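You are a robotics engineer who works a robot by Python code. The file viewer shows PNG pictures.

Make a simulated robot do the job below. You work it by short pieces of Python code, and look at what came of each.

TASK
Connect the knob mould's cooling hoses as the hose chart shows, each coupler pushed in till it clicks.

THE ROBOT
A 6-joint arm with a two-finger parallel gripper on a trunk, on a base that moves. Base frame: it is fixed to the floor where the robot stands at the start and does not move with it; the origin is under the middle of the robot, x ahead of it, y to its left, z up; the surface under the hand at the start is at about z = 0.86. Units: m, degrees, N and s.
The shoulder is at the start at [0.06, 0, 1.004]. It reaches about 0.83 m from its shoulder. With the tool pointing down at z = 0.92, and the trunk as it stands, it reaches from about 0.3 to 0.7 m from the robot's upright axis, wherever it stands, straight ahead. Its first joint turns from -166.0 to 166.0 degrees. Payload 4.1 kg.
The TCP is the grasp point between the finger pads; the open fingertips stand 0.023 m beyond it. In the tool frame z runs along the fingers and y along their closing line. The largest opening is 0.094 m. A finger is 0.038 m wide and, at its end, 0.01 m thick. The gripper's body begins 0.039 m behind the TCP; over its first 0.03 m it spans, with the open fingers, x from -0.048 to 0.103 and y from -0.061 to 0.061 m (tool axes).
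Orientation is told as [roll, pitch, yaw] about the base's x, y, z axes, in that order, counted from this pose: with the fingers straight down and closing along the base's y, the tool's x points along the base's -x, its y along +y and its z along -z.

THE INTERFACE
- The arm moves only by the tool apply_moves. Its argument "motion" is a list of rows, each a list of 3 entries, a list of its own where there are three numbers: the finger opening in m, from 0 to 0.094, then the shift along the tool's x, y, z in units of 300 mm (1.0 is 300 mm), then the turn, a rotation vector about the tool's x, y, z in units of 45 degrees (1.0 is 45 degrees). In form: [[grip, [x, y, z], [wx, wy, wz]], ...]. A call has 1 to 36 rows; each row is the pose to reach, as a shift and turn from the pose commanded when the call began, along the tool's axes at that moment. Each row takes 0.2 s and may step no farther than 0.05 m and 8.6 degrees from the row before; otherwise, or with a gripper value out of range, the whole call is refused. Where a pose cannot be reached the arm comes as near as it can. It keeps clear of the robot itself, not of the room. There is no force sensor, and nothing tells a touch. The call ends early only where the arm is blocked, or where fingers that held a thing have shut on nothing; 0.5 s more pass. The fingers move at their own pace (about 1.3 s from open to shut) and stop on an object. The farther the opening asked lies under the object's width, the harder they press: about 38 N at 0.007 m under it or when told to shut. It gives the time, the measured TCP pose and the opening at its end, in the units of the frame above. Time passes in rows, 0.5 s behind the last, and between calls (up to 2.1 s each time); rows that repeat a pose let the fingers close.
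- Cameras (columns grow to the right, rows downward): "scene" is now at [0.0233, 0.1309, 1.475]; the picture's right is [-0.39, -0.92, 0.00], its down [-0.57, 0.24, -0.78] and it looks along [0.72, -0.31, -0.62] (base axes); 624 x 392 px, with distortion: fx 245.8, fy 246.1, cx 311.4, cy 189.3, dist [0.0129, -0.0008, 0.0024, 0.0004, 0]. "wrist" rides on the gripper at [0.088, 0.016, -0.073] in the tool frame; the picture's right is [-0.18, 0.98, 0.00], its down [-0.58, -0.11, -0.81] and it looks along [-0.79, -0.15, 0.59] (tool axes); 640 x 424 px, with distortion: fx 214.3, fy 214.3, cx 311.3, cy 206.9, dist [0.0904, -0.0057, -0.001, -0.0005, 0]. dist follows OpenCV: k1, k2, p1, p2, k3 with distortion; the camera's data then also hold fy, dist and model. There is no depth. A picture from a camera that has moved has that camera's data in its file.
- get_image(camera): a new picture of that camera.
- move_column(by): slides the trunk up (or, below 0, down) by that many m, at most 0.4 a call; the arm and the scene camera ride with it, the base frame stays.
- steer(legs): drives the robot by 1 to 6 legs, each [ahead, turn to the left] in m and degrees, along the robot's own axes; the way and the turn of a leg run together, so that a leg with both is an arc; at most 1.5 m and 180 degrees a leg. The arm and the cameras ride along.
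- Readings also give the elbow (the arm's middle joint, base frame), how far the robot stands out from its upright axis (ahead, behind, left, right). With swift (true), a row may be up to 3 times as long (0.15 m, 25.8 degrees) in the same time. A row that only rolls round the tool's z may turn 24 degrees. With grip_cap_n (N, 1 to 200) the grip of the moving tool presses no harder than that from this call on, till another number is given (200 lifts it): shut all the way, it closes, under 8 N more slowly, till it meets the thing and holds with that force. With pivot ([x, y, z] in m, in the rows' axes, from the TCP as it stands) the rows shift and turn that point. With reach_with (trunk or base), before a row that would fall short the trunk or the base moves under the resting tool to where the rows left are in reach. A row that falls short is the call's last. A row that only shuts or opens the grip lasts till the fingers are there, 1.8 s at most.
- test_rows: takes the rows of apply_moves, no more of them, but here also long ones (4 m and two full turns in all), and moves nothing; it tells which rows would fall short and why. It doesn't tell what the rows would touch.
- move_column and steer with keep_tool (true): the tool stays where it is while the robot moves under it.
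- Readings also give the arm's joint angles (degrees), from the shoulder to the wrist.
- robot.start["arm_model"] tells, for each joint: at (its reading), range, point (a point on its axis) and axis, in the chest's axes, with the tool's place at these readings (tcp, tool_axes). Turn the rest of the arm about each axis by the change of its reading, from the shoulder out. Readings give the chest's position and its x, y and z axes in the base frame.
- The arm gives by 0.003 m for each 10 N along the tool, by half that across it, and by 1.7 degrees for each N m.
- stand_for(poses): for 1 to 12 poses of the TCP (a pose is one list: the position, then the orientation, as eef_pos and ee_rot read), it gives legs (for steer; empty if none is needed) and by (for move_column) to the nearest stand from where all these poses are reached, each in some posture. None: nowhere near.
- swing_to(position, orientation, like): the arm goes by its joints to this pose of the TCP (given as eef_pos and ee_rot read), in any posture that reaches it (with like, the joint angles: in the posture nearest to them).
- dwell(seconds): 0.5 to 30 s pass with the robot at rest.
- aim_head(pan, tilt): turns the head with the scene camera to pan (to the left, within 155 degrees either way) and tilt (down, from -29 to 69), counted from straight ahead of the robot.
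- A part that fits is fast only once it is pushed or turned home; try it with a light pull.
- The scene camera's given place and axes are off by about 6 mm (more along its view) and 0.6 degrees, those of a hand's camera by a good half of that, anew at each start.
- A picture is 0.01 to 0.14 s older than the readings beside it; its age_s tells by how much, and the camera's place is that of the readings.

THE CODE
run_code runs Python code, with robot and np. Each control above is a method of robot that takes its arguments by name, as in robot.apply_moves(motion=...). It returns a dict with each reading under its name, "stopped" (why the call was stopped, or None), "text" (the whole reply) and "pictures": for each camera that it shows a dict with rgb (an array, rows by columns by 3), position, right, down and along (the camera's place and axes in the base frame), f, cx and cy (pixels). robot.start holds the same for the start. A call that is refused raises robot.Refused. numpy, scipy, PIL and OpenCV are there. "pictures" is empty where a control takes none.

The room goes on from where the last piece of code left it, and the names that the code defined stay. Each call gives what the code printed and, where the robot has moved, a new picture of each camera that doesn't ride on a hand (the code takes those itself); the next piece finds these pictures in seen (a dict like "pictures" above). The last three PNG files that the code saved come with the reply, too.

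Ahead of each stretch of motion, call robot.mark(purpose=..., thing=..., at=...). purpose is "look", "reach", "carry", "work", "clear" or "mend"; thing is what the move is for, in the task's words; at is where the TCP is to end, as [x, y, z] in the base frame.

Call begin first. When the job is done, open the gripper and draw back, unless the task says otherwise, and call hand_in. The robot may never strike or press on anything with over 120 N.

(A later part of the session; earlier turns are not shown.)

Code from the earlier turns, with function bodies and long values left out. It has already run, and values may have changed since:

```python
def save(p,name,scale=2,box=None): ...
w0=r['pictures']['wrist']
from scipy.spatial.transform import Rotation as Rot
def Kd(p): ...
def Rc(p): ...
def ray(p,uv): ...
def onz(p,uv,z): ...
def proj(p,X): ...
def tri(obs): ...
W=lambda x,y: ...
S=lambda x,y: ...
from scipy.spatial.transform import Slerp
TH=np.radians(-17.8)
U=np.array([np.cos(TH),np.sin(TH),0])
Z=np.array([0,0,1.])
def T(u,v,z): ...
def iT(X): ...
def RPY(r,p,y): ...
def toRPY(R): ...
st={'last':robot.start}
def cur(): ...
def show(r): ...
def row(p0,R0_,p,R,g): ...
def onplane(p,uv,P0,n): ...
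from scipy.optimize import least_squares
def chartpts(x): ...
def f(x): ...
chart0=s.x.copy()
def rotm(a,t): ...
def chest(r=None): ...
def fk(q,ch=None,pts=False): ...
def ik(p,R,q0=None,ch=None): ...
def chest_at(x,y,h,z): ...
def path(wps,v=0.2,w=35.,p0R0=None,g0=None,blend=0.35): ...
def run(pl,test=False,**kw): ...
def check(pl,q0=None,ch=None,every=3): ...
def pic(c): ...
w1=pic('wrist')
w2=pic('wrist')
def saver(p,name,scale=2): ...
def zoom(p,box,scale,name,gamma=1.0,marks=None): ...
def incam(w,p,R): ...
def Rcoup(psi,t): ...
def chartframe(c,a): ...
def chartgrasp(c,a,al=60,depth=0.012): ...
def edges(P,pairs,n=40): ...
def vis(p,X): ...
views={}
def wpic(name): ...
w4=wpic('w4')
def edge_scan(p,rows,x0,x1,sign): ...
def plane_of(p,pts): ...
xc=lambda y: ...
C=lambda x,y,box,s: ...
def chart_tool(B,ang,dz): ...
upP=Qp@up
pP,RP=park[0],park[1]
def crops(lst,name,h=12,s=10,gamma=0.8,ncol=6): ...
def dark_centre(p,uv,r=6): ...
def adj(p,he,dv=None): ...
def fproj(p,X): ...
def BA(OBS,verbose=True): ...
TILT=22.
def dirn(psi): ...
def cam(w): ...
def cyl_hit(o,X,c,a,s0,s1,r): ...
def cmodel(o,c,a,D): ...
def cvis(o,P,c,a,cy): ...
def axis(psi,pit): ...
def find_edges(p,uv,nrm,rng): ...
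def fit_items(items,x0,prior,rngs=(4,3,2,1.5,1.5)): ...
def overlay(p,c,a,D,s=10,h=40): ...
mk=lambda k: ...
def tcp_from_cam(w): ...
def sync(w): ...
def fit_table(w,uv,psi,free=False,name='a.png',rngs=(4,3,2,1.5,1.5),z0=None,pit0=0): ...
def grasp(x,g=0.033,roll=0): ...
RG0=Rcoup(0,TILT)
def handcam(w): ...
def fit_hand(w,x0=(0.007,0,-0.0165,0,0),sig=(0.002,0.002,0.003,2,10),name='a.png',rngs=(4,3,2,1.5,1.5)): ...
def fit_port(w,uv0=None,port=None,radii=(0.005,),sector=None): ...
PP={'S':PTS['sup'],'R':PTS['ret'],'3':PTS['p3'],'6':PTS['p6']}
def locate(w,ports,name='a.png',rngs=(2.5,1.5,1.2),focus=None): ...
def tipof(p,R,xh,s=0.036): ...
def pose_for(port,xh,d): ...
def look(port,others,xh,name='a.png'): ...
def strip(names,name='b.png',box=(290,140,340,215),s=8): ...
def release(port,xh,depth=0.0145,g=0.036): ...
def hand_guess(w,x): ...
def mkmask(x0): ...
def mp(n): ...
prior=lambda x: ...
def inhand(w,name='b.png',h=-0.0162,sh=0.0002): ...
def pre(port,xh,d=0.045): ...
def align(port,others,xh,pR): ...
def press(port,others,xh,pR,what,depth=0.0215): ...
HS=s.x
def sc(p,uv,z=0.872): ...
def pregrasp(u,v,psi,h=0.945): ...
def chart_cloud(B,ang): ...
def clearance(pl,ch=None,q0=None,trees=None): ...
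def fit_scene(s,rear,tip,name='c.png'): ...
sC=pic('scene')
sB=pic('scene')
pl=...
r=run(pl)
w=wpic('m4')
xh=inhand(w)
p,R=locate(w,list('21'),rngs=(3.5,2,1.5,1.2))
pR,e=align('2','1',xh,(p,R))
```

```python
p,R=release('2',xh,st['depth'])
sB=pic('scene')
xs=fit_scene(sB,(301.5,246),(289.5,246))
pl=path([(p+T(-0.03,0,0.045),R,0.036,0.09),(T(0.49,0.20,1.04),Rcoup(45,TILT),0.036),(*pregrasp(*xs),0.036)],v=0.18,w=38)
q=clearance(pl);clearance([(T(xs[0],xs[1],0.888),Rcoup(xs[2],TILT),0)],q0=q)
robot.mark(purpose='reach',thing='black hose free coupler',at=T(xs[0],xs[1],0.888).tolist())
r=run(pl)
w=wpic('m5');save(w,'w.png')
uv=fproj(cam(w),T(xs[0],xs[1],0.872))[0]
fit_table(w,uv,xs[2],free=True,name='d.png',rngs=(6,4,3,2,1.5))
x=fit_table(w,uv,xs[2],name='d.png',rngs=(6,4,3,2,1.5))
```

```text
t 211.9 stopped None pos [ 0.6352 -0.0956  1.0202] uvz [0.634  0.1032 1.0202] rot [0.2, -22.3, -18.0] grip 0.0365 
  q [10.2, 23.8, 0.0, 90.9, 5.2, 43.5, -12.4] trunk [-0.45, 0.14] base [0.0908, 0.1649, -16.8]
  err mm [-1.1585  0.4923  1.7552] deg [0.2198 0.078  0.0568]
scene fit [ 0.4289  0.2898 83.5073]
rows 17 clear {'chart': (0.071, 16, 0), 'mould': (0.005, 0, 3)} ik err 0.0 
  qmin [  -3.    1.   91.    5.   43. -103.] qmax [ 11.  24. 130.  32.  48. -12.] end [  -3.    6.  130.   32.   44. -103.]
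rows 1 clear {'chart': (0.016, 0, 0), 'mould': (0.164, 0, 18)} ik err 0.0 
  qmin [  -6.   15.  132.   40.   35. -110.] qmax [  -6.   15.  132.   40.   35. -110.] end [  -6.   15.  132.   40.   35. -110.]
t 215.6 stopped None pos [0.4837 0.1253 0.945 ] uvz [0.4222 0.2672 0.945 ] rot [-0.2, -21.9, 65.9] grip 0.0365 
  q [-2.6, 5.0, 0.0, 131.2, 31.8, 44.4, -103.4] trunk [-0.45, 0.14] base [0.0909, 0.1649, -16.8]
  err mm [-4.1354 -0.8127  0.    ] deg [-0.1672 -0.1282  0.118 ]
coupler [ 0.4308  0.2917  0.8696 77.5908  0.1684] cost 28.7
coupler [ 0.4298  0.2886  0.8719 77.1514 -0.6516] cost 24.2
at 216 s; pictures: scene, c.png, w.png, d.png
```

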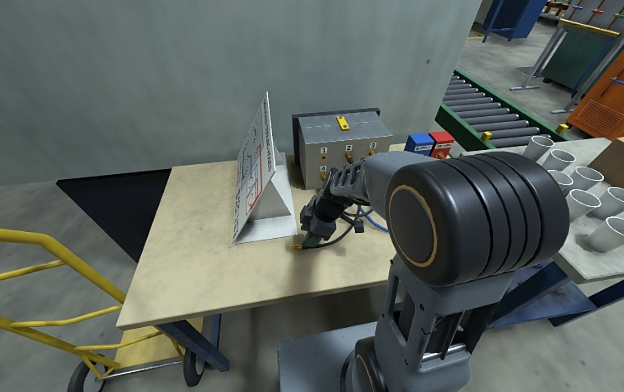

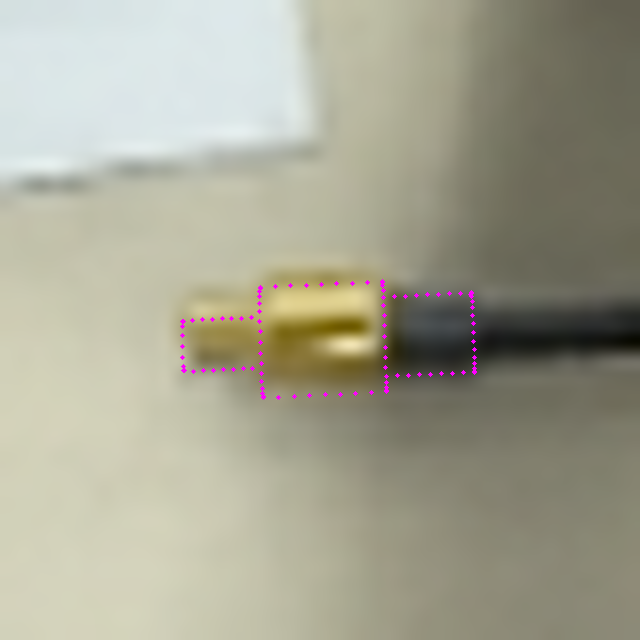

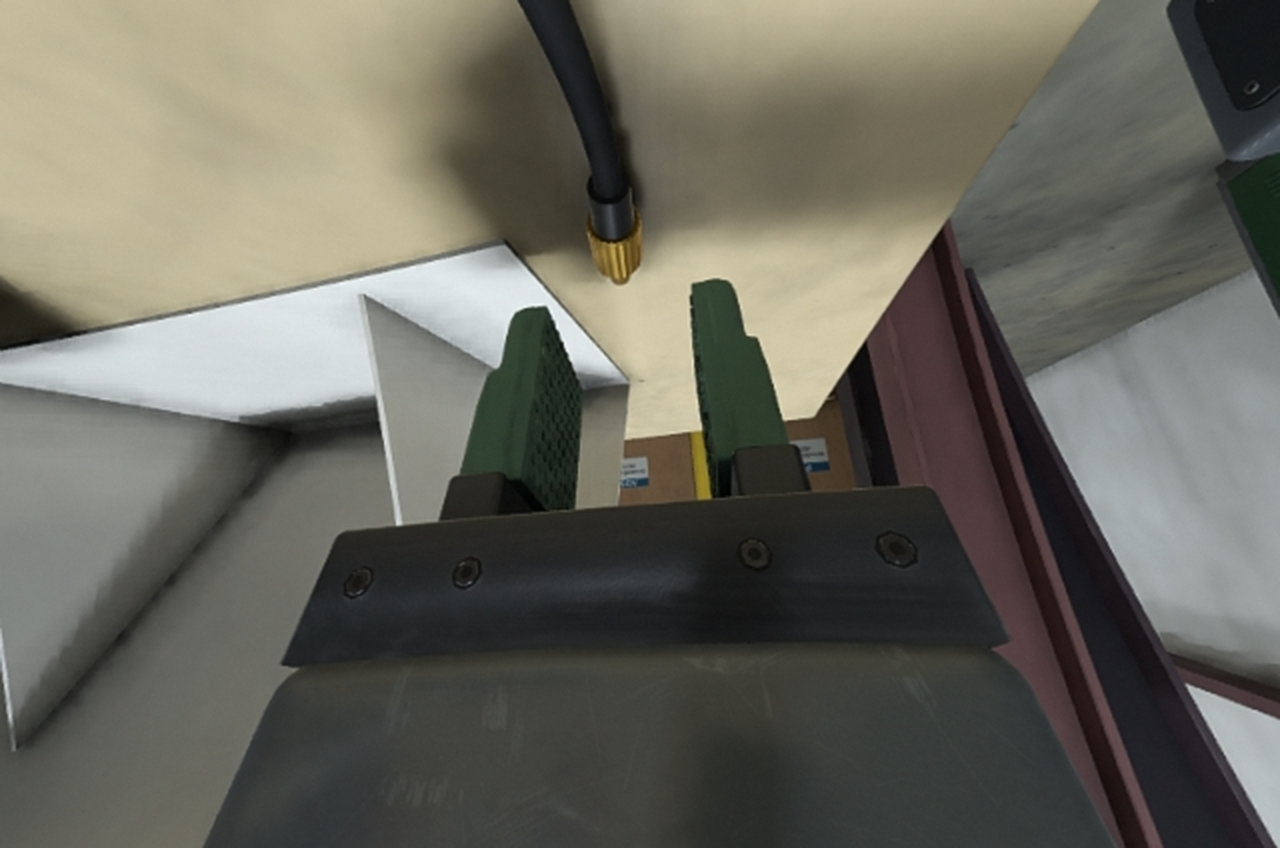

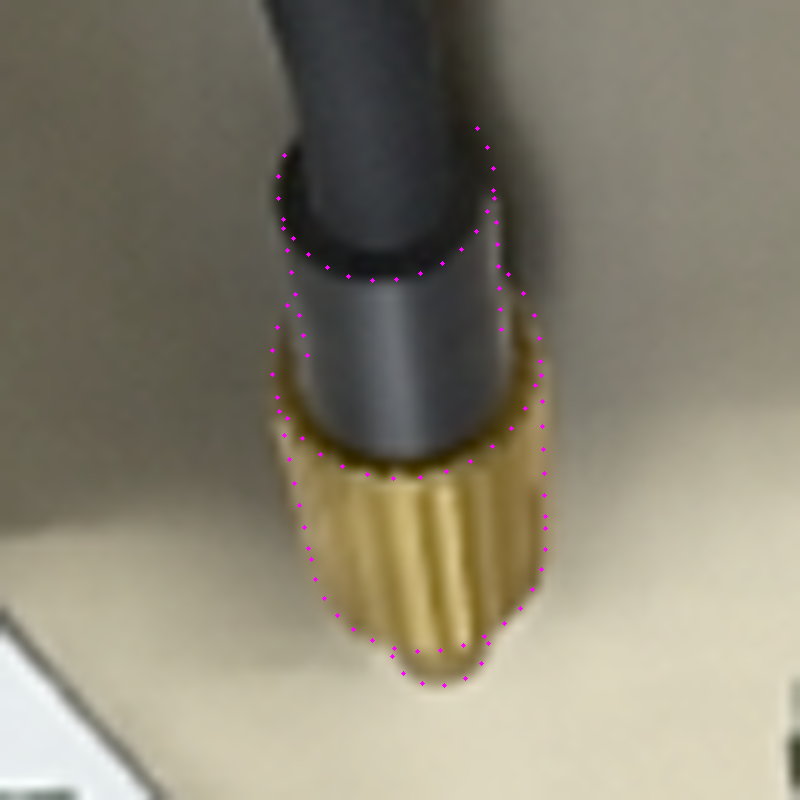

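```python
x[4]=0;sync(w)
r=grasp(x)
w=wpic('m6');print(iT(tcp_from_cam(w)[0]));xh=inhand(w,None)
assert 0.017<r['grip_width']<0.02
robot.mark(purpose='carry',thing='black hose coupler to port 1',at=pre('1',xh).tolist())
p,R=st['cmd']
pl=path([(p+T(0.0,-0.012,0.048),R,0,0.08),(T(0.475,0.228,1.005),Rcoup(42,TILT),0),(T(0.545,0.196,1.018),Rcoup(8,TILT),0),(pre('1',xh),RG0,0)],v=0.11,w=30);clearance(pl)
r=run(pl)
w=wpic('m7');save(w,'w.png');xh=inhand(w);p,R=locate(w,list('1'),rngs=(3.5,2,1.5,1.2))
```

```text
cmd-cam [ 3.0596  2.1112 -0.511 ] [ 0.1987  0.0756 -0.048 ] read-cam [-1.0758  1.2985 -0.511 ]
t 218.4 stopped None pos [0.4959 0.14   0.8891] uvz [0.4294 0.2849 0.8891] rot [0.3, -21.9, 59.2] grip 0.0182 
  q [-6.1, 13.8, 0.0, 133.0, 40.9, 32.7, -105.1] trunk [-0.45, 0.14] base [0.0909, 0.1649, -16.8]
  err mm [0.6896 1.3317 1.7095] deg [ 0.0562  0.2903 -0.0392]
[0.4298 0.2857 0.8873]
in hand mm [  4.2   0.3 -15.9] yaw,pitch [-0.1 -0. ] tip [ 40.2   0.3 -16. ] cost 18.2
rows 19 clear {'chart': (0.019, 0, 0), 'mould': (0.061, 18, 3)} ik err 0.0 
  qmin [  -6.    1.  106.   -1.   33. -106.] qmax [  1.  13. 133.  41.  40.   1.] end [ -0.  13. 106.  -1.  38.   1.]
t 222.7 stopped None pos [0.6098 0.0055 1.0166] uvz [0.5789 0.1916 1.0166] rot [-0.1, -22.0, -17.8] grip 0.0185 
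  q [-0.6, 13.4, 0.0, 106.3, -0.8, 38.2, 1.8] trunk [-0.45, 0.14] base [0.0909, 0.1649, -16.8]
  err mm [2.3445 2.1431 0.197 ] deg [-0.0883  0.0283 -0.0375]
in hand mm [  4.4   0.3 -16.2] yaw,pitch [ 0.1 -0.8] tip [ 40.4   0.4 -16.7] cost 16.1
locate: shift mm [-0.71 -0.53  0.51] tcp [0.5793 0.1909 1.0159] read [0.5789 0.1916 1.0166] cost 5.2 n 80
at 223 s; pictures: scene, w.png, b.png, a.png
```

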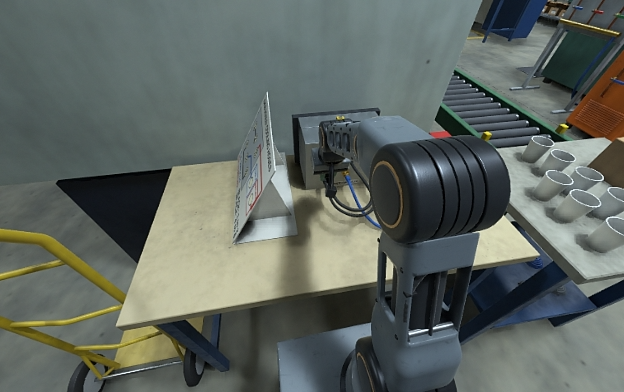

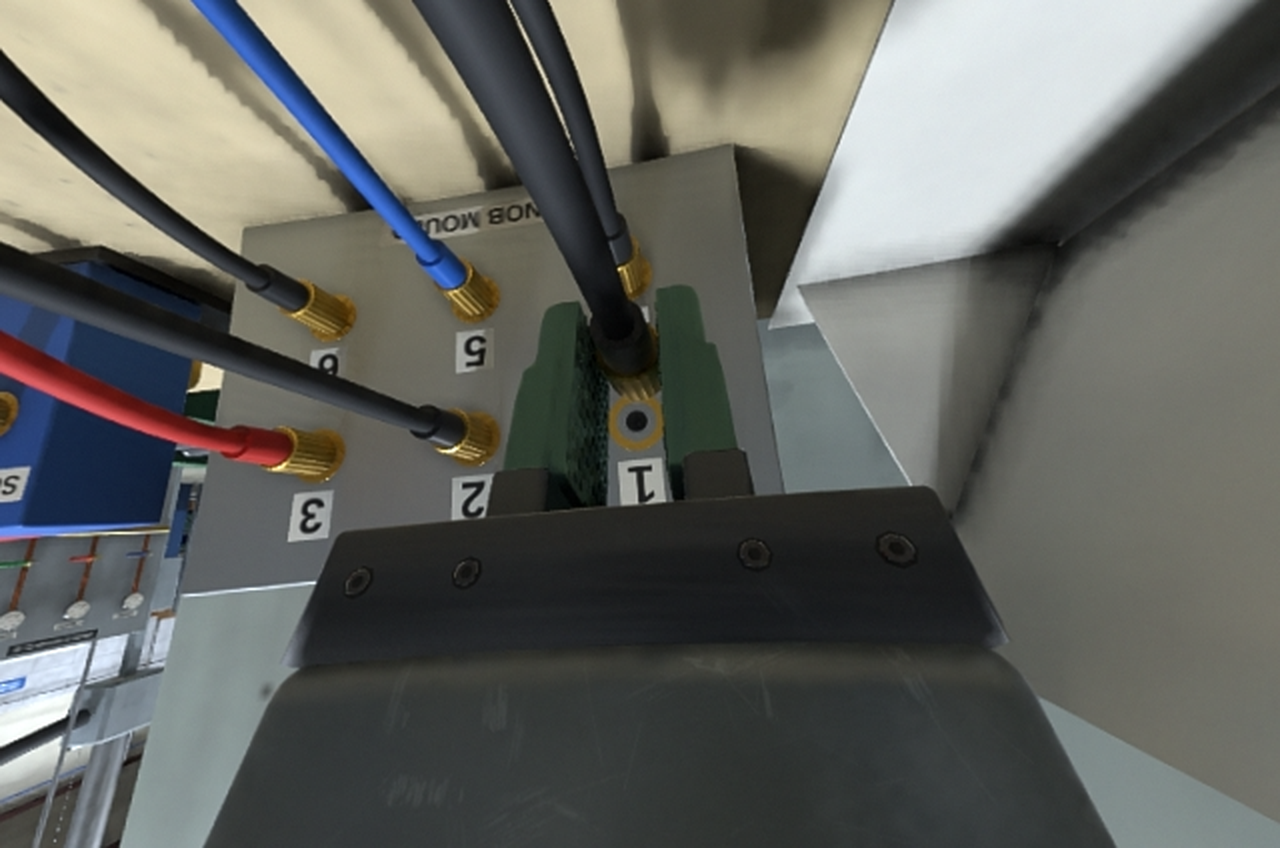

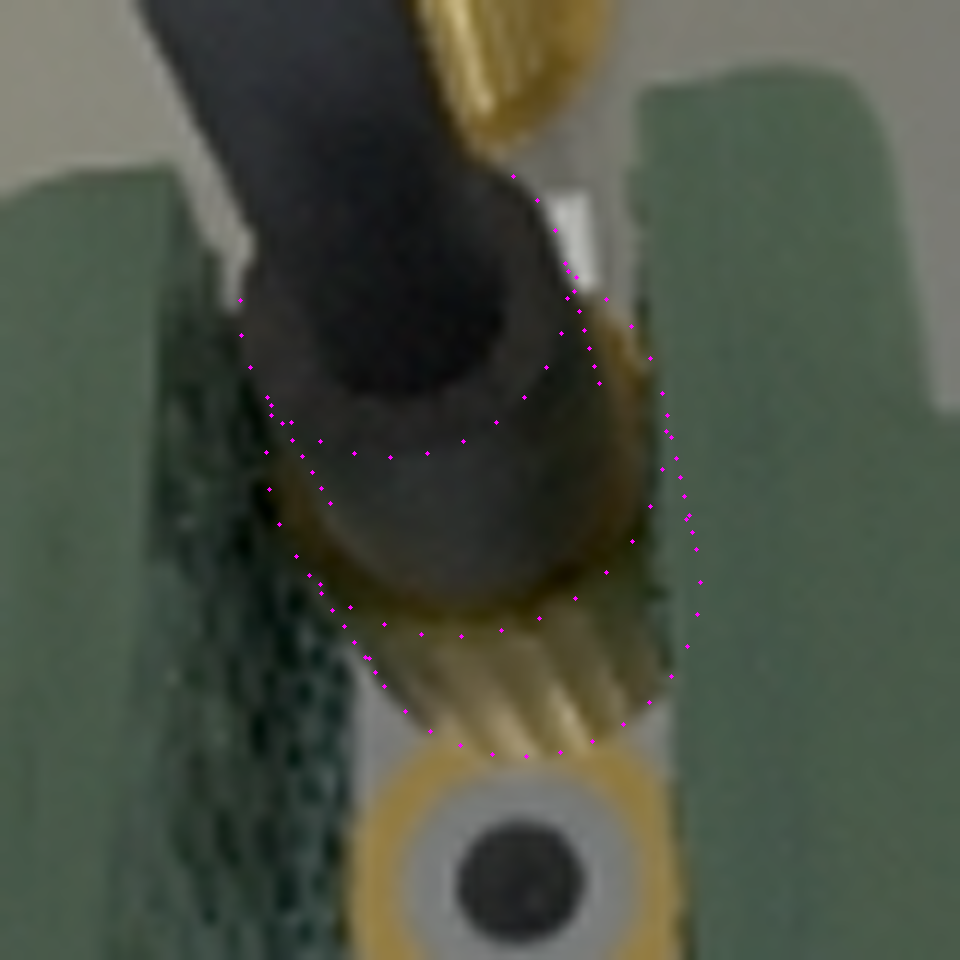

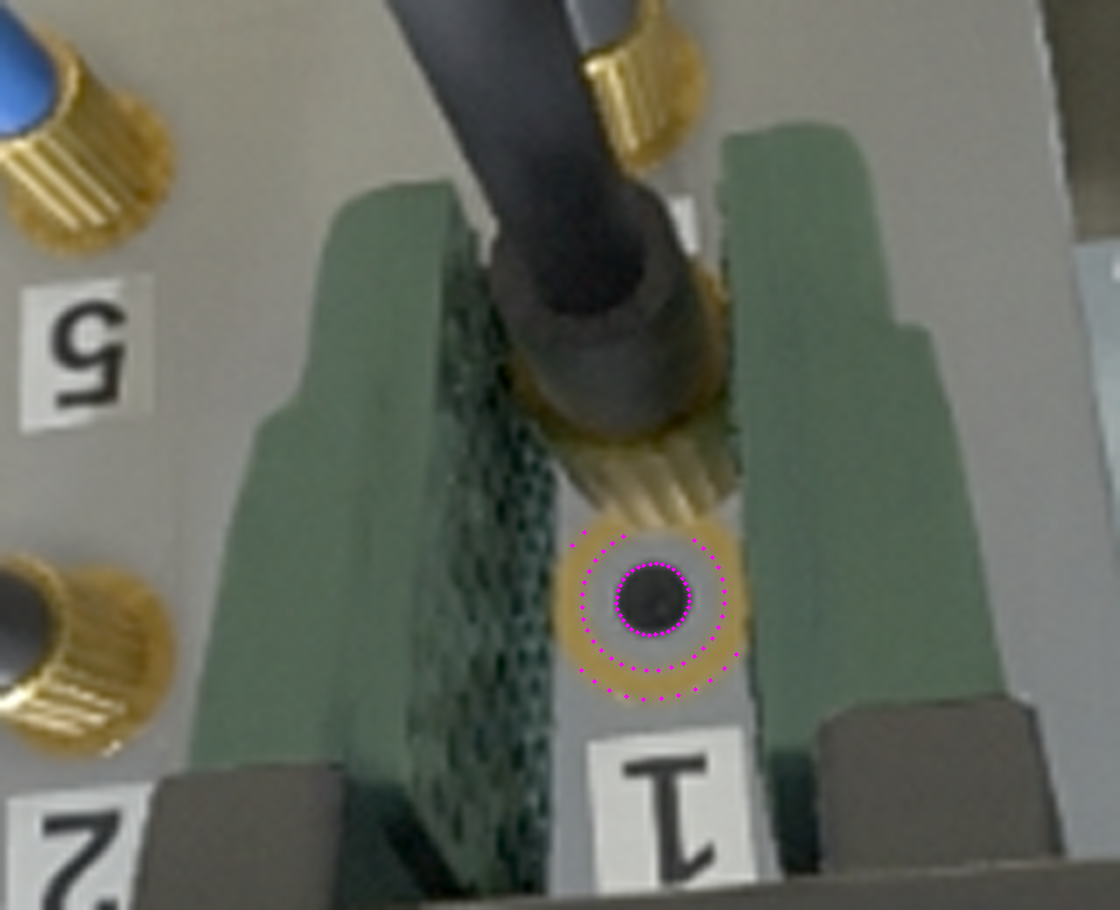

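```python
pR,e=align('1','',xh,(p,R))
if np.hypot(e[1],e[2])<1.6: print(press('1','',xh,pR,'black hose coupler into port 1'))
```

```text
t 224.3 stopped None pos [ 0.6416 -0.0137  1.0177] uvz [0.6151 0.1831 1.0177] rot [-0.1, -22.5, -17.7] grip 0.0183 
  q [0.6, 19.5, 0.0, 97.6, -0.2, 40.5, 0.1] trunk [-0.45, 0.14] base [0.0909, 0.1649, -16.8]
  err mm [-1.1297  0.6254 -0.9194] deg [0.0003 0.3012 0.3565]
locate: shift mm [-0.08 -0.99  0.66] tcp [0.6166 0.182  1.0182] read [0.6151 0.1831 1.0177] cost 3.5 n 19
tip-port mm [-4.74 -0.23 -0.72] axis [ 1.      0.0022 -0.0063] lag mm [-0.36  0.43  0.46]
t 225.6 stopped None pos [ 0.6522 -0.0179  1.0172] uvz [0.6265 0.1823 1.0172] rot [-0.2, -22.6, -18.2] grip 0.0183 
  q [0.4, 21.2, 0.0, 95.1, -0.7, 41.2, 1.2] trunk [-0.45, 0.14] base [0.0908, 0.1649, -16.8]
  err mm [-2.7532 -0.1331 -1.4194] deg [-0.1172  0.2349 -0.1822]
locate: shift mm [-0.2  -1.35  0.46] tcp [0.6258 0.1825 1.0182] read [0.6265 0.1823 1.0172] cost 3.7 n 15
tip-port mm [ 4.58 -0.2  -0.52] axis [ 1.     -0.0079 -0.0032] lag mm [ 3.36 -0.04  0.39]
t 227.1 stopped None pos [ 0.6624 -0.0191  1.0194] uvz [0.6365 0.1843 1.0194] rot [0.0, -22.2, -18.3] grip 0.0183 
  q [0.6, 23.3, 0.0, 92.0, -0.2, 42.7, 0.7] trunk [-0.45, 0.14] base [0.0908, 0.1649, -16.8]
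  err mm [-6.1747  1.8424  0.7806] deg [ 0.1832  0.5573 -0.205 ]
locate: shift mm [ 0.01 -0.06 -0.  ] tcp [0.6361 0.1826 1.0189] read [0.6365 0.1843 1.0194] cost 1.1 n 7
tip-port mm [14.7   0.09 -0.27] axis [ 0.9999 -0.0066 -0.0124] lag mm [ 6.6  -0.18 -0.24]
t 228.3 stopped None pos [ 0.662  -0.019   1.0191] uvz [0.6361 0.1843 1.0191] rot [0.1, -23.2, -18.2] grip 0.0183 
  q [0.5, 22.2, 0.0, 93.7, -0.3, 40.9, 0.8] trunk [-0.45, 0.14] base [0.0911, 0.1648, -16.8]
  err mm [3.2189 1.8153 0.4806] deg [-0.0413 -0.4214 -0.066 ]
locate: shift mm [ 0.07 -1.12  0.89] tcp [0.6344 0.1829 1.0187] read [0.6361 0.1843 1.0191] cost 3.1 n 7
tip-port mm [13.35  0.35  0.44] axis [ 0.9999 -0.0068  0.0077] lag mm [-1.53 -0.44 -0.12]
True
at 228 s; pictures: scene, al.png, a.png, b.png
```

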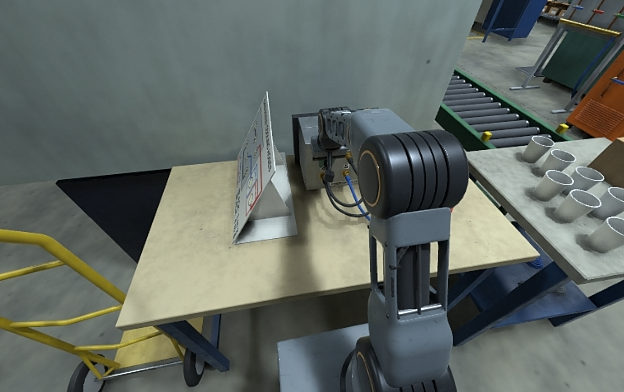

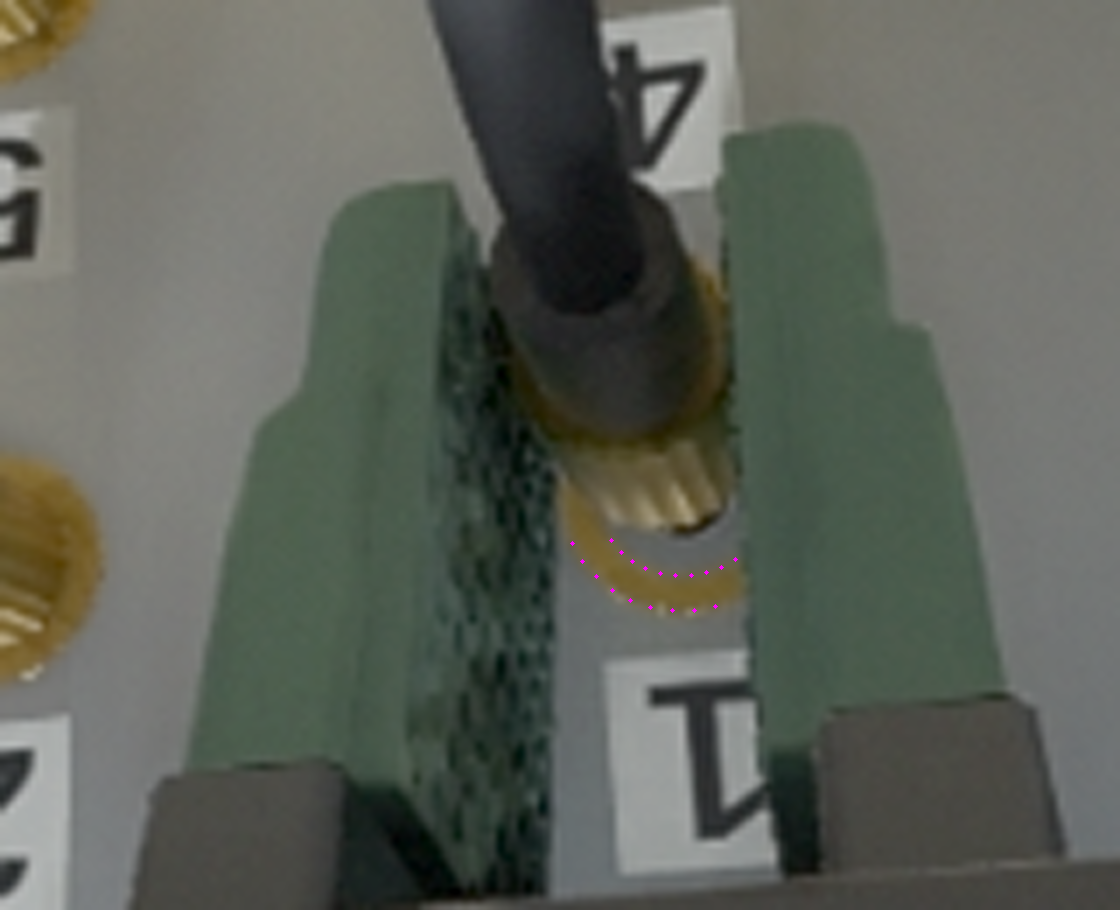

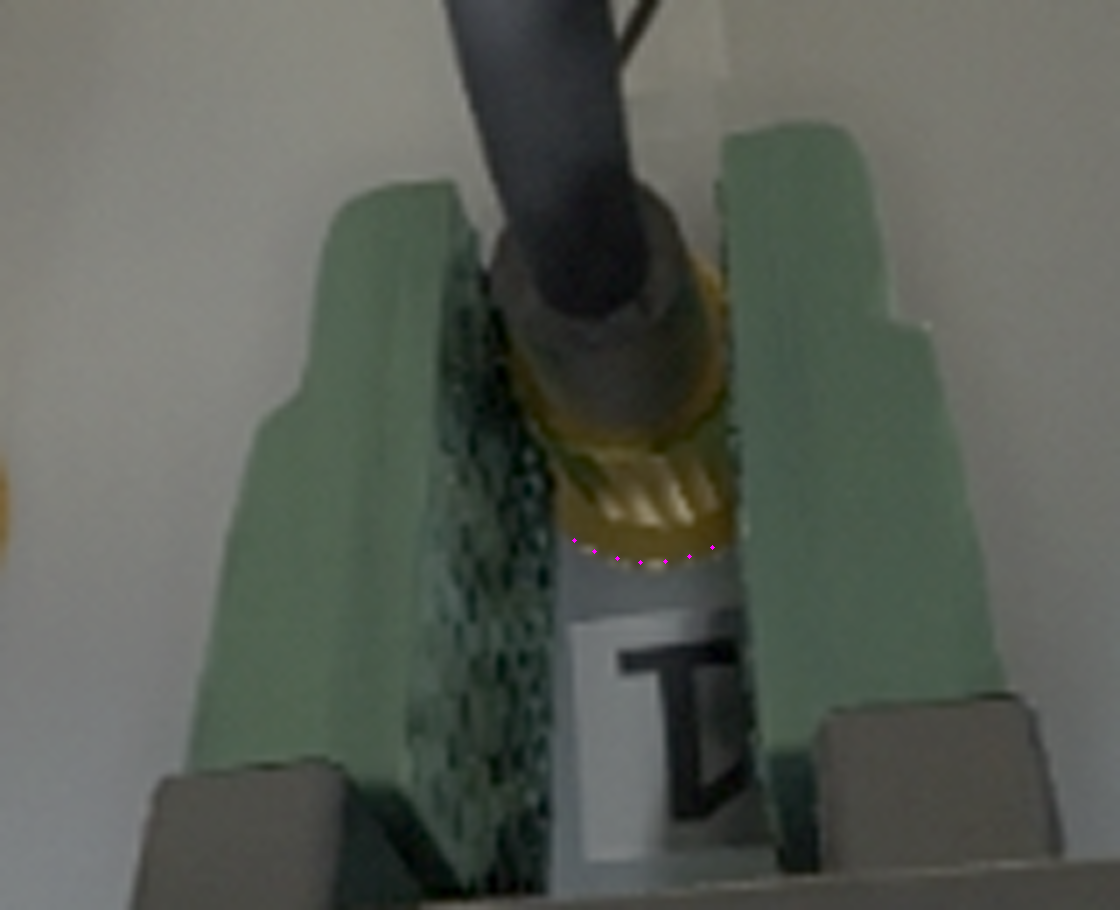

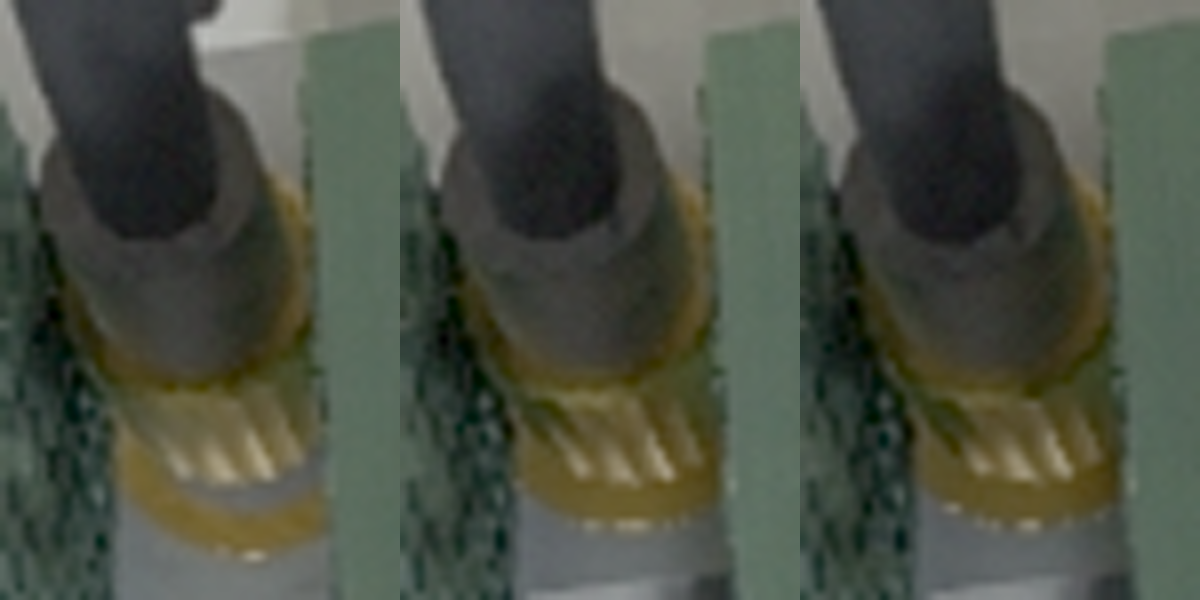

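```python
p,R=release('1',xh,0.0145)
r=run(path([(p+T(-0.03,0,0.045),R,0.04,0.1)]))
robot.mark(purpose='reach',thing='hose chart',at=pP.tolist())
show(robot.move_column(by=0.13));st['cmd']=None
w=wpic('h0');sync(w);sD=pic('scene')
pl=path([(T(0.535,0.19,1.19),Rcoup(-115,0),0.045)],v=0.2,w=38);q=clearance(pl)
r=run(pl)
w=wpic('h1');sE=pic('scene');save(views['h0'],'w0.png');save(w,'w.png');zoom(sE,(270,130,470,290),7,'s.png')
```

```text
t 229.2 stopped None pos [ 0.6605 -0.0189  1.0195] uvz [0.6347 0.1839 1.0195] rot [0.2, -22.8, -18.3] grip 0.0355 
  q [0.6, 22.5, 0.0, 92.9, -0.2, 41.8, 0.8] trunk [-0.45, 0.14] base [0.0908, 0.1649, -16.8]
  err mm [-1.0449  1.452   0.8806] deg [ 0.171  -0.0702 -0.1276]
t 230.7 stopped None pos [ 0.6306 -0.0104  1.0642] uvz [0.6036 0.1829 1.0642] rot [0.2, -22.9, -18.3] grip 0.0402 
  q [0.6, 14.6, 0.0, 96.4, -0.1, 46.2, 0.7] trunk [-0.45, 0.14] base [0.0909, 0.1649, -16.8]
  err mm [-2.1119  0.4048  0.5806] deg [ 0.1397 -0.1652 -0.1274]
t 232.8 stopped None pos [ 0.6312 -0.0104  1.1932] uvz [0.6042 0.1831 1.1932] rot [0.2, -22.8, -18.3] grip 0.0402 
  q [0.6, 14.6, 0.0, 96.4, -0.1, 46.1, 0.8] trunk [-0.58, 0.01] base [0.0909, 0.1649, -16.8]
rows 18 clear {'chart': (0.111, 7, 24), 'mould': (0.121, 0, 3)} ik err 0.0 
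  qmin [-2. 14. 94. -8. 46.  3.] qmax [  1.  15.  97.   0.  71. 116.] end [ -0.  14.  95.   0.  71. 116.]
t 236.8 stopped None pos [0.5681 0.0173 1.1915] uvz [0.5356 0.1901 1.1915] rot [0.1, -0.2, -132.6] grip 0.0429 
  q [-0.3, 14.2, 0.0, 94.8, -0.2, 71.0, 115.9] trunk [-0.58, 0.01] base [0.0909, 0.1649, -16.8]
  err mm [0.6162 0.1373 1.5   ] deg [-0.2148  0.0621  0.2002]
at 237 s; pictures: scene, w0.png, w.png, s.png
```

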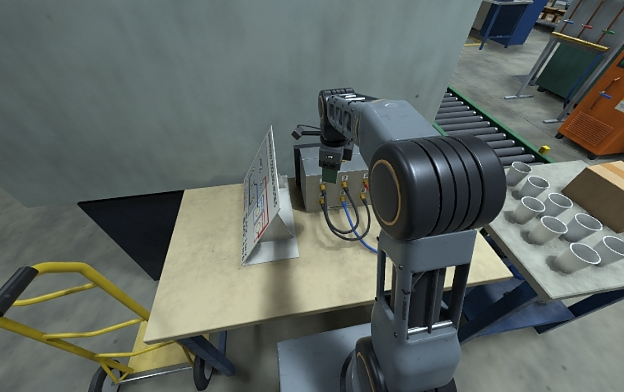

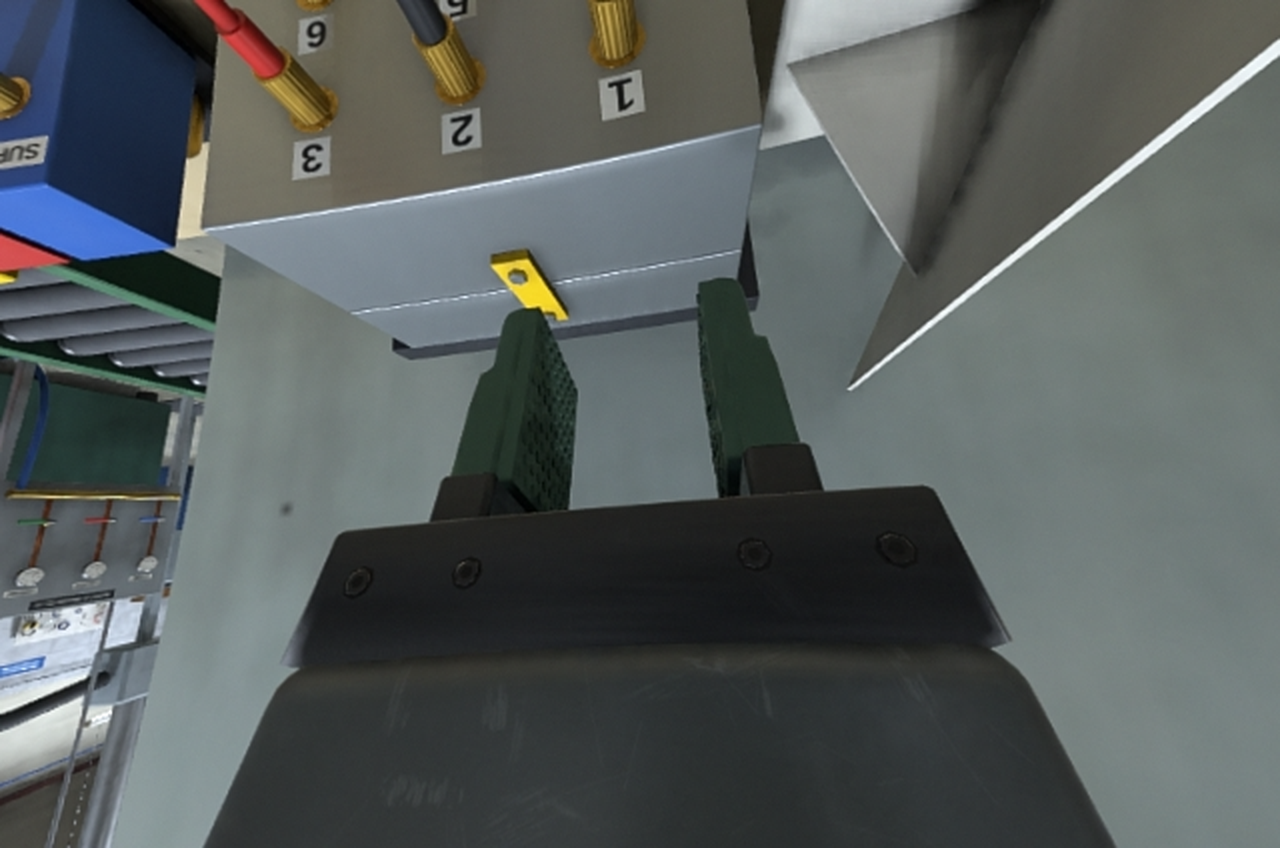

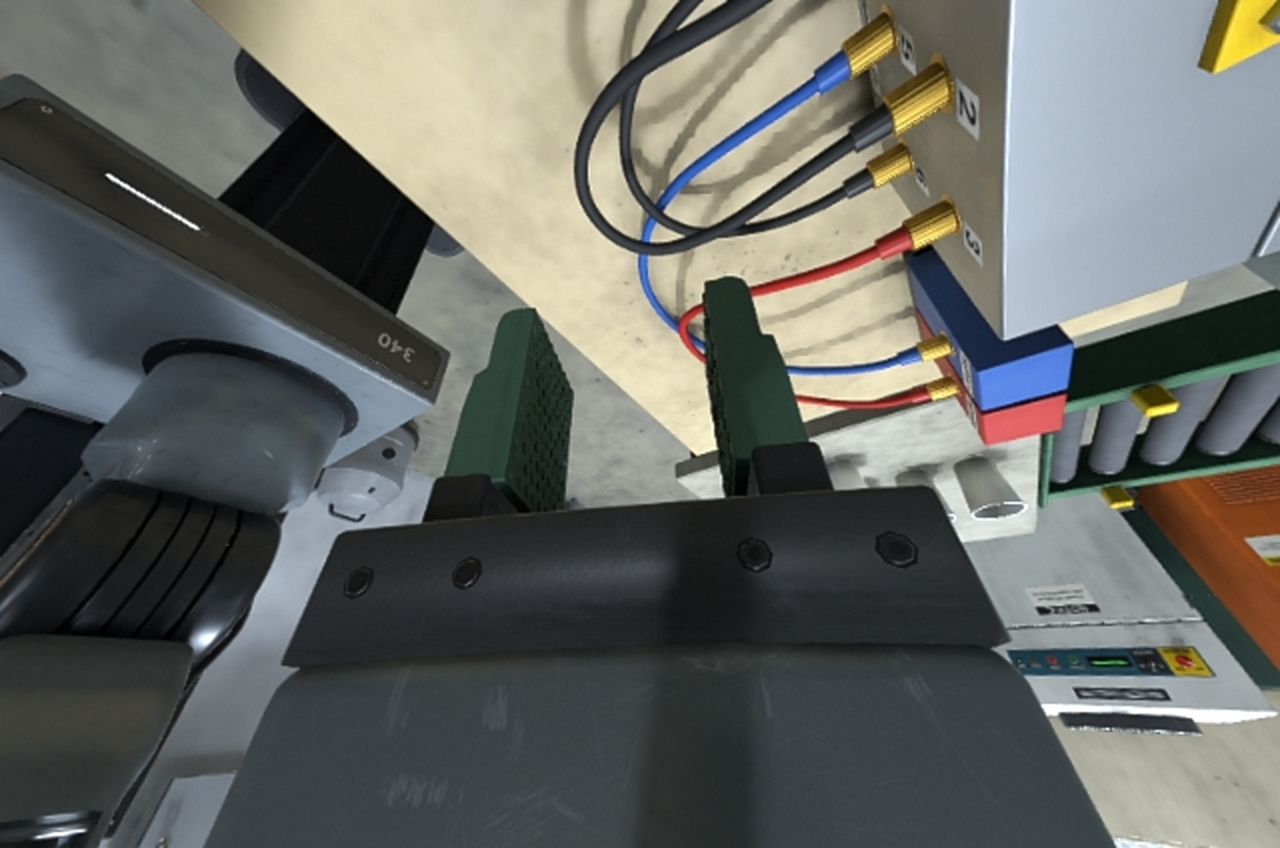

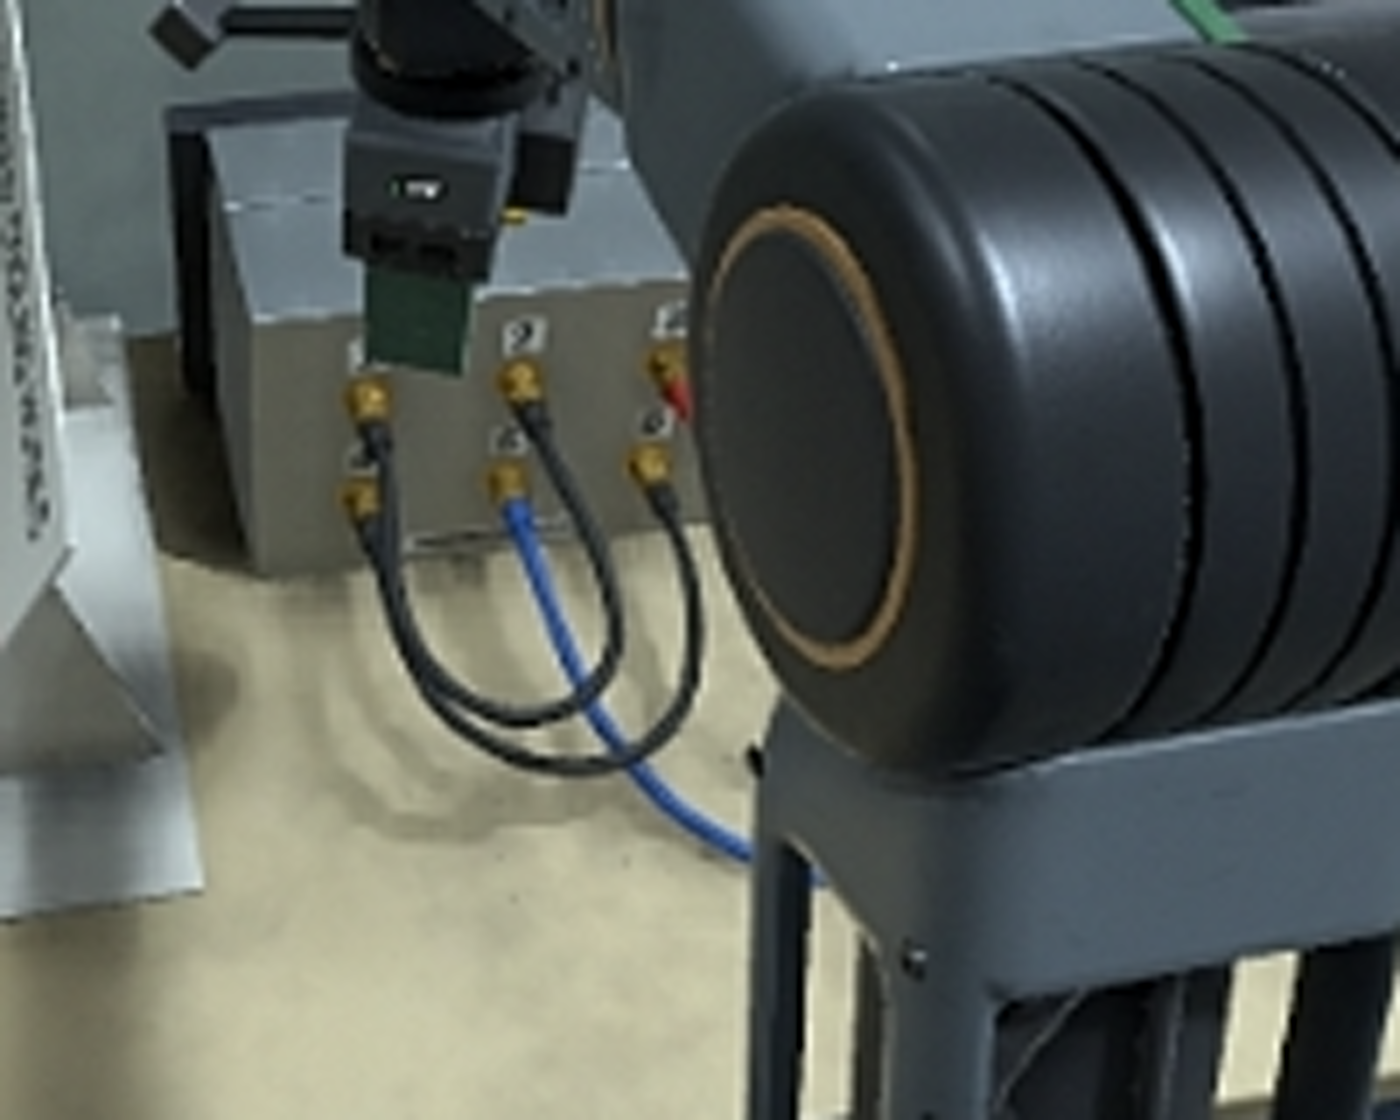

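```python
from scipy.special import comb
tt_=np.linspace(0,1,160);Bz=np.array([comb(6,k)*tt_**k*(1-tt_)**(6-k) for k in range(7)]).T
def fit_hose(a,b,L,obs,depth):
    A=PP[a]-U*0.037;B=PP[b]-U*0.037
    def curve(x): return Bz@np.array([A,A-U*x[0],x[2:5],x[5:8],x[8:11],B-U*x[1],B])
    def f(x):
        Cv=curve(x);r=[]
        for c,pts in obs:
            uv=fproj(c,Cv);d=np.diff(uv,axis=0)
            for q in pts:
                t=np.clip(((q-uv[:-1])*d).sum(1)/(d*d).sum(1),0,1);r.append(np.linalg.norm(uv[:-1]+t[:,None]*d-q,axis=1).min())
        return np.r_[r,(np.linalg.norm(np.diff(Cv,axis=0),axis=1).sum()-L)/0.01,(np.diff(Cv,3,axis=0)[::10]*2e4).ravel(),np.clip(0.866-Cv[::8,2],0,None)*1000]
    x0=np.r_[L/6,L/6,A-U*depth-Z*0.03,(A+B)/2-U*depth*1.3-Z*0.07,B-U*depth-Z*0.03]
    s=least_squares(f,x0,x_scale=0.01);Cv=curve(s.x);print(a,b,'cost',round(s.cost,1),'L',np.linalg.norm(np.diff(Cv,axis=0),axis=1).sum());print(np.array([iT(q) for q in Cv[::16]]).T.round(3));return Cv
cC,cE,ch1=adj(sC,HS),adj(sE,HS),cam(views['h1'])
fC=lambda L:np.array([C(*a,(280,110),7) for a in L]);fE=lambda L:np.array([C(*a,(270,130),7) for a in L]);fW=lambda L:np.array([W(*a) for a in L])
H={}
H['blue']=fit_hose('5','S',0.555,[(cC,fC([(510,570),(550,670),(610,750),(700,822),(770,855),(840,866),(920,850),(990,812),(1055,725),(1080,620),(1072,500),(1040,410)])),(ch1,fW([(780,110),(730,143),(685,178),(655,215),(643,260),(650,295),(672,323),(820,371),(870,367)]))],0.19)
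H['red']=fit_hose('3','R',0.555,[(cC,fC([(705,430),(750,550),(810,660),(880,735),(960,782),(1040,796),(1120,772),(1190,710),(1222,600),(1212,480),(1180,400)])),(ch1,fW([(840,266),(790,282),(760,290),(695,312),(683,328),(695,352),(830,404),(880,402)]))],0.19)
H['46']=fit_hose('4','6',0.35,[(cC,fC([(335,580),(375,655),(440,712),(530,738),(600,728),(655,685),(672,610),(662,530)])),(cE,fE([(470,730),(560,768),(630,755),(680,700),(695,620)])),(ch1,fW([(680,12),(630,95),(626,150),(645,203),(690,232),(760,226),(810,207)]))],0.13)
H['12']=fit_hose('1','2',0.35,[(cE,fE([(387,520),(400,610),(440,690),(510,720),(575,700),(612,640),(600,560),(565,480)])),(ch1,fW([(740,5),(680,42),(620,85),(585,140),(585,195),(620,238),(670,247),(730,222),(790,180)]))],0.15)
for n,a in [('b1',[(290,171),(22,203),(372,390),(483,380)]),('r4',[(326,297),(124,308),(333,412),(437,409)]),('m5',[(504,243),(363,296),(627,382)])]:
    print(n,[iT(onz(cam(views[n]),W(*q),0.865)) for q in a])
print('strut top',iT(onplane(cam(views['r4']),W(142,787),T(0.555,0,0),U)))
zoom(views['b1'],(100,70,180,120),14,'a.png')
cw0,cw1,cw2=cam(w0),cam(w1),cam(w2)
def f(x):
    P=chartpts(x)
    return np.r_[(fproj(cw0,P)-np.array([W(716,193),W(282,151),W(710,481),W(248,469)])).ravel(),(fproj(cw1,P)-np.array([W(702,130),W(338,90),W(695,372),W(318,353)])).ravel(),(fproj(cw2,P[2])-W(228,191)).ravel()]
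s=least_squares(f,chart0);chartO=s.x;print(iT([*s.x[:2],0]),np.degrees(s.x[2]-TH),np.degrees(s.x[3]),s.x[4:],s.fun.round(1))
print('back edge',[iT(onz(cam(w4),W(*a),0.865)) for a in [(906,5),(888,200),(884,16)]],[iT(onz(cw2,W(*a),0.865)) for a in [(192,0),(412,326),(270,141)]])
```

```text
5 S cost 1.1 L 0.561636665712585
[[ 0.625  0.584  0.541  0.492  0.451  0.43   0.438  0.477  0.537  0.596]
 [ 0.103  0.102  0.094  0.073  0.035 -0.019 -0.079 -0.13  -0.161 -0.165]
 [ 0.927  0.92   0.903  0.884  0.869  0.866  0.876  0.899  0.927  0.953]]
3 R cost 0.6 L 0.5584365140067212
[[ 0.624  0.578  0.526  0.481  0.45   0.437  0.447  0.48   0.533  0.593]
 [ 0.023  0.021  0.012 -0.01  -0.048 -0.098 -0.153 -0.2   -0.229 -0.236]
 [ 1.002  0.991  0.964  0.93   0.902  0.887  0.889  0.905  0.93   0.953]]
4 6 cost 0.8 L 0.3578662204463334
[[0.625 0.572 0.533 0.506 0.492 0.495 0.514 0.547 0.584 0.614]
 [0.183 0.181 0.17  0.145 0.111 0.076 0.048 0.031 0.023 0.022]
 [0.927 0.921 0.911 0.904 0.901 0.902 0.905 0.911 0.918 0.924]]
1 2 cost 1.0 L 0.35755250043996434
[[0.625 0.574 0.524 0.49  0.477 0.485 0.508 0.542 0.578 0.61 ]
 [0.183 0.189 0.188 0.171 0.143 0.115 0.096 0.09  0.094 0.101]
 [1.002 0.99  0.974 0.968 0.97  0.976 0.982 0.986 0.991 0.998]]
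b1 [array([0.4761, 0.2956, 0.865 ]), array([0.5588, 0.3087, 0.865 ]), array([0.5608, 0.4904, 0.865 ]), array([0.4792, 0.482 , 0.865 ])]
r4 [array([0.4762, 0.2942, 0.865 ]), array([0.5598, 0.3106, 0.865 ]), array([0.5602, 0.4869, 0.865 ]), array([0.4792, 0.4859, 0.865 ])]
m5 [array([0.4771, 0.2951, 0.865 ]), array([0.5576, 0.3077, 0.865 ]), array([0.4784, 0.4822, 0.865 ])]
strut top [0.555  0.365  1.0683]
[0.4561 0.1989 0.    ] 3.093772428222888 29.77947897151461 [0.4202 0.3038] [-1.  -0.4  0.5 -1.1 -1.1  0.7 -0.5  0.3 -1.4  0.4  0.   0.4 -1.2  0.8
  0.1  0.2 -0.5 -0.7]
back edge [array([0.6392, 0.3399, 0.865 ]), array([0.6461, 0.2396, 0.865 ]), array([0.6286, 0.3387, 0.865 ])] [array([0.6365, 0.4076, 0.865 ]), array([0.6507, 0.1525, 0.865 ]), array([0.63  , 0.3384, 0.865 ])]
at 237 s; pictures: a.png
```

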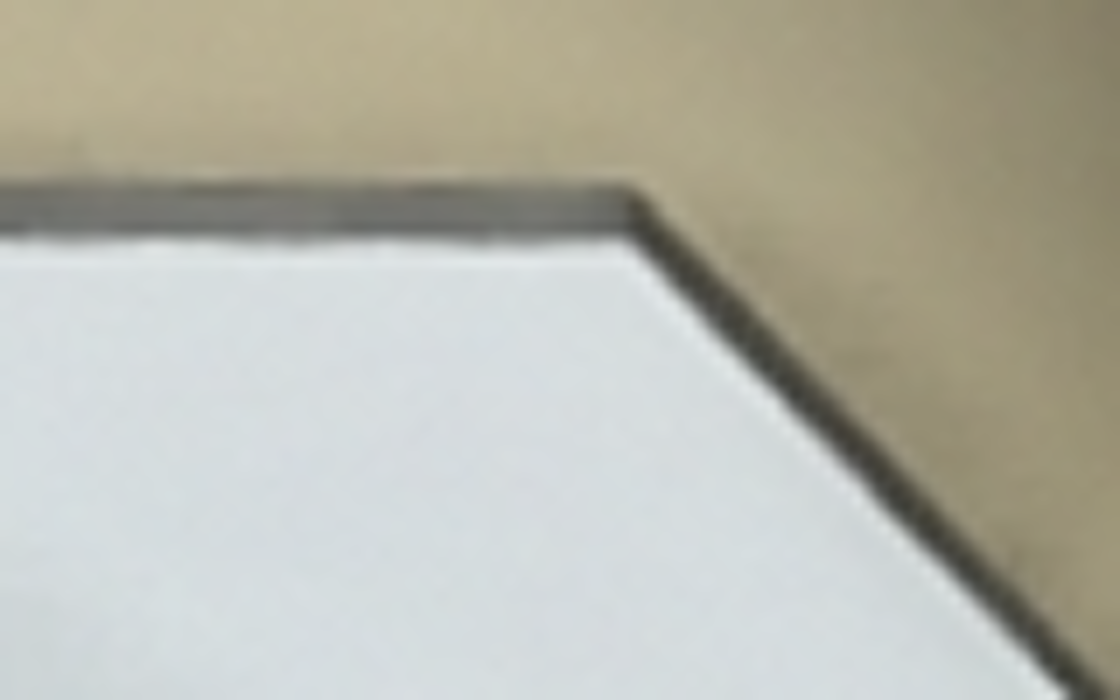

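```python
pl=path([(T(0.62,0.255,1.19),Slerp([0,1],Rot.from_matrix([Rcoup(-115,0),RP]))(0.6).as_matrix(),0.045),(pP+upP*0.06,RP,0.045)],v=0.18,w=38);q=clearance(pl);run(pl,test=True)
r=run(pl)
w=wpic('h2')
cP=T(0.687,0.486,0.862);aP=TH+np.radians(-90.5)
Pk=chartpts([cP[0],cP[1],aP,np.radians(29.8),0.42,0.3038])
zoom(w,(0,0,640,424),2,'w.png',1,vis(cam(w),edges(Pk,[(0,1),(2,3)])))
sF=pic('scene')
```

```text
rows 14 clear {'chart': (0.029, 13, 3), 'mould': (0.087, 10, 3)} ik err 0.0 
  qmin [ -6.  15.  87.   1.  34. 117.] qmax [  1.  28.  94.  41.  71. 167.] end [ -6.  28.  87.  41.  34. 167.]
every row is in reach
t 240.0 stopped None pos [0.7481 0.091  1.1676] uvz [0.6845 0.3153 1.1676] rot [-34.1, 27.3, 144.9] grip 0.0429 
  q [-6.1, 28.3, 0.0, 86.8, 40.3, 33.4, 167.7] trunk [-0.58, 0.01] base [0.0909, 0.1649, -16.8]
  err mm [-0.5303  0.1844  0.3782] deg [-0.0967  0.0896 -0.0168]
at 240 s; pictures: scene, w.png
```

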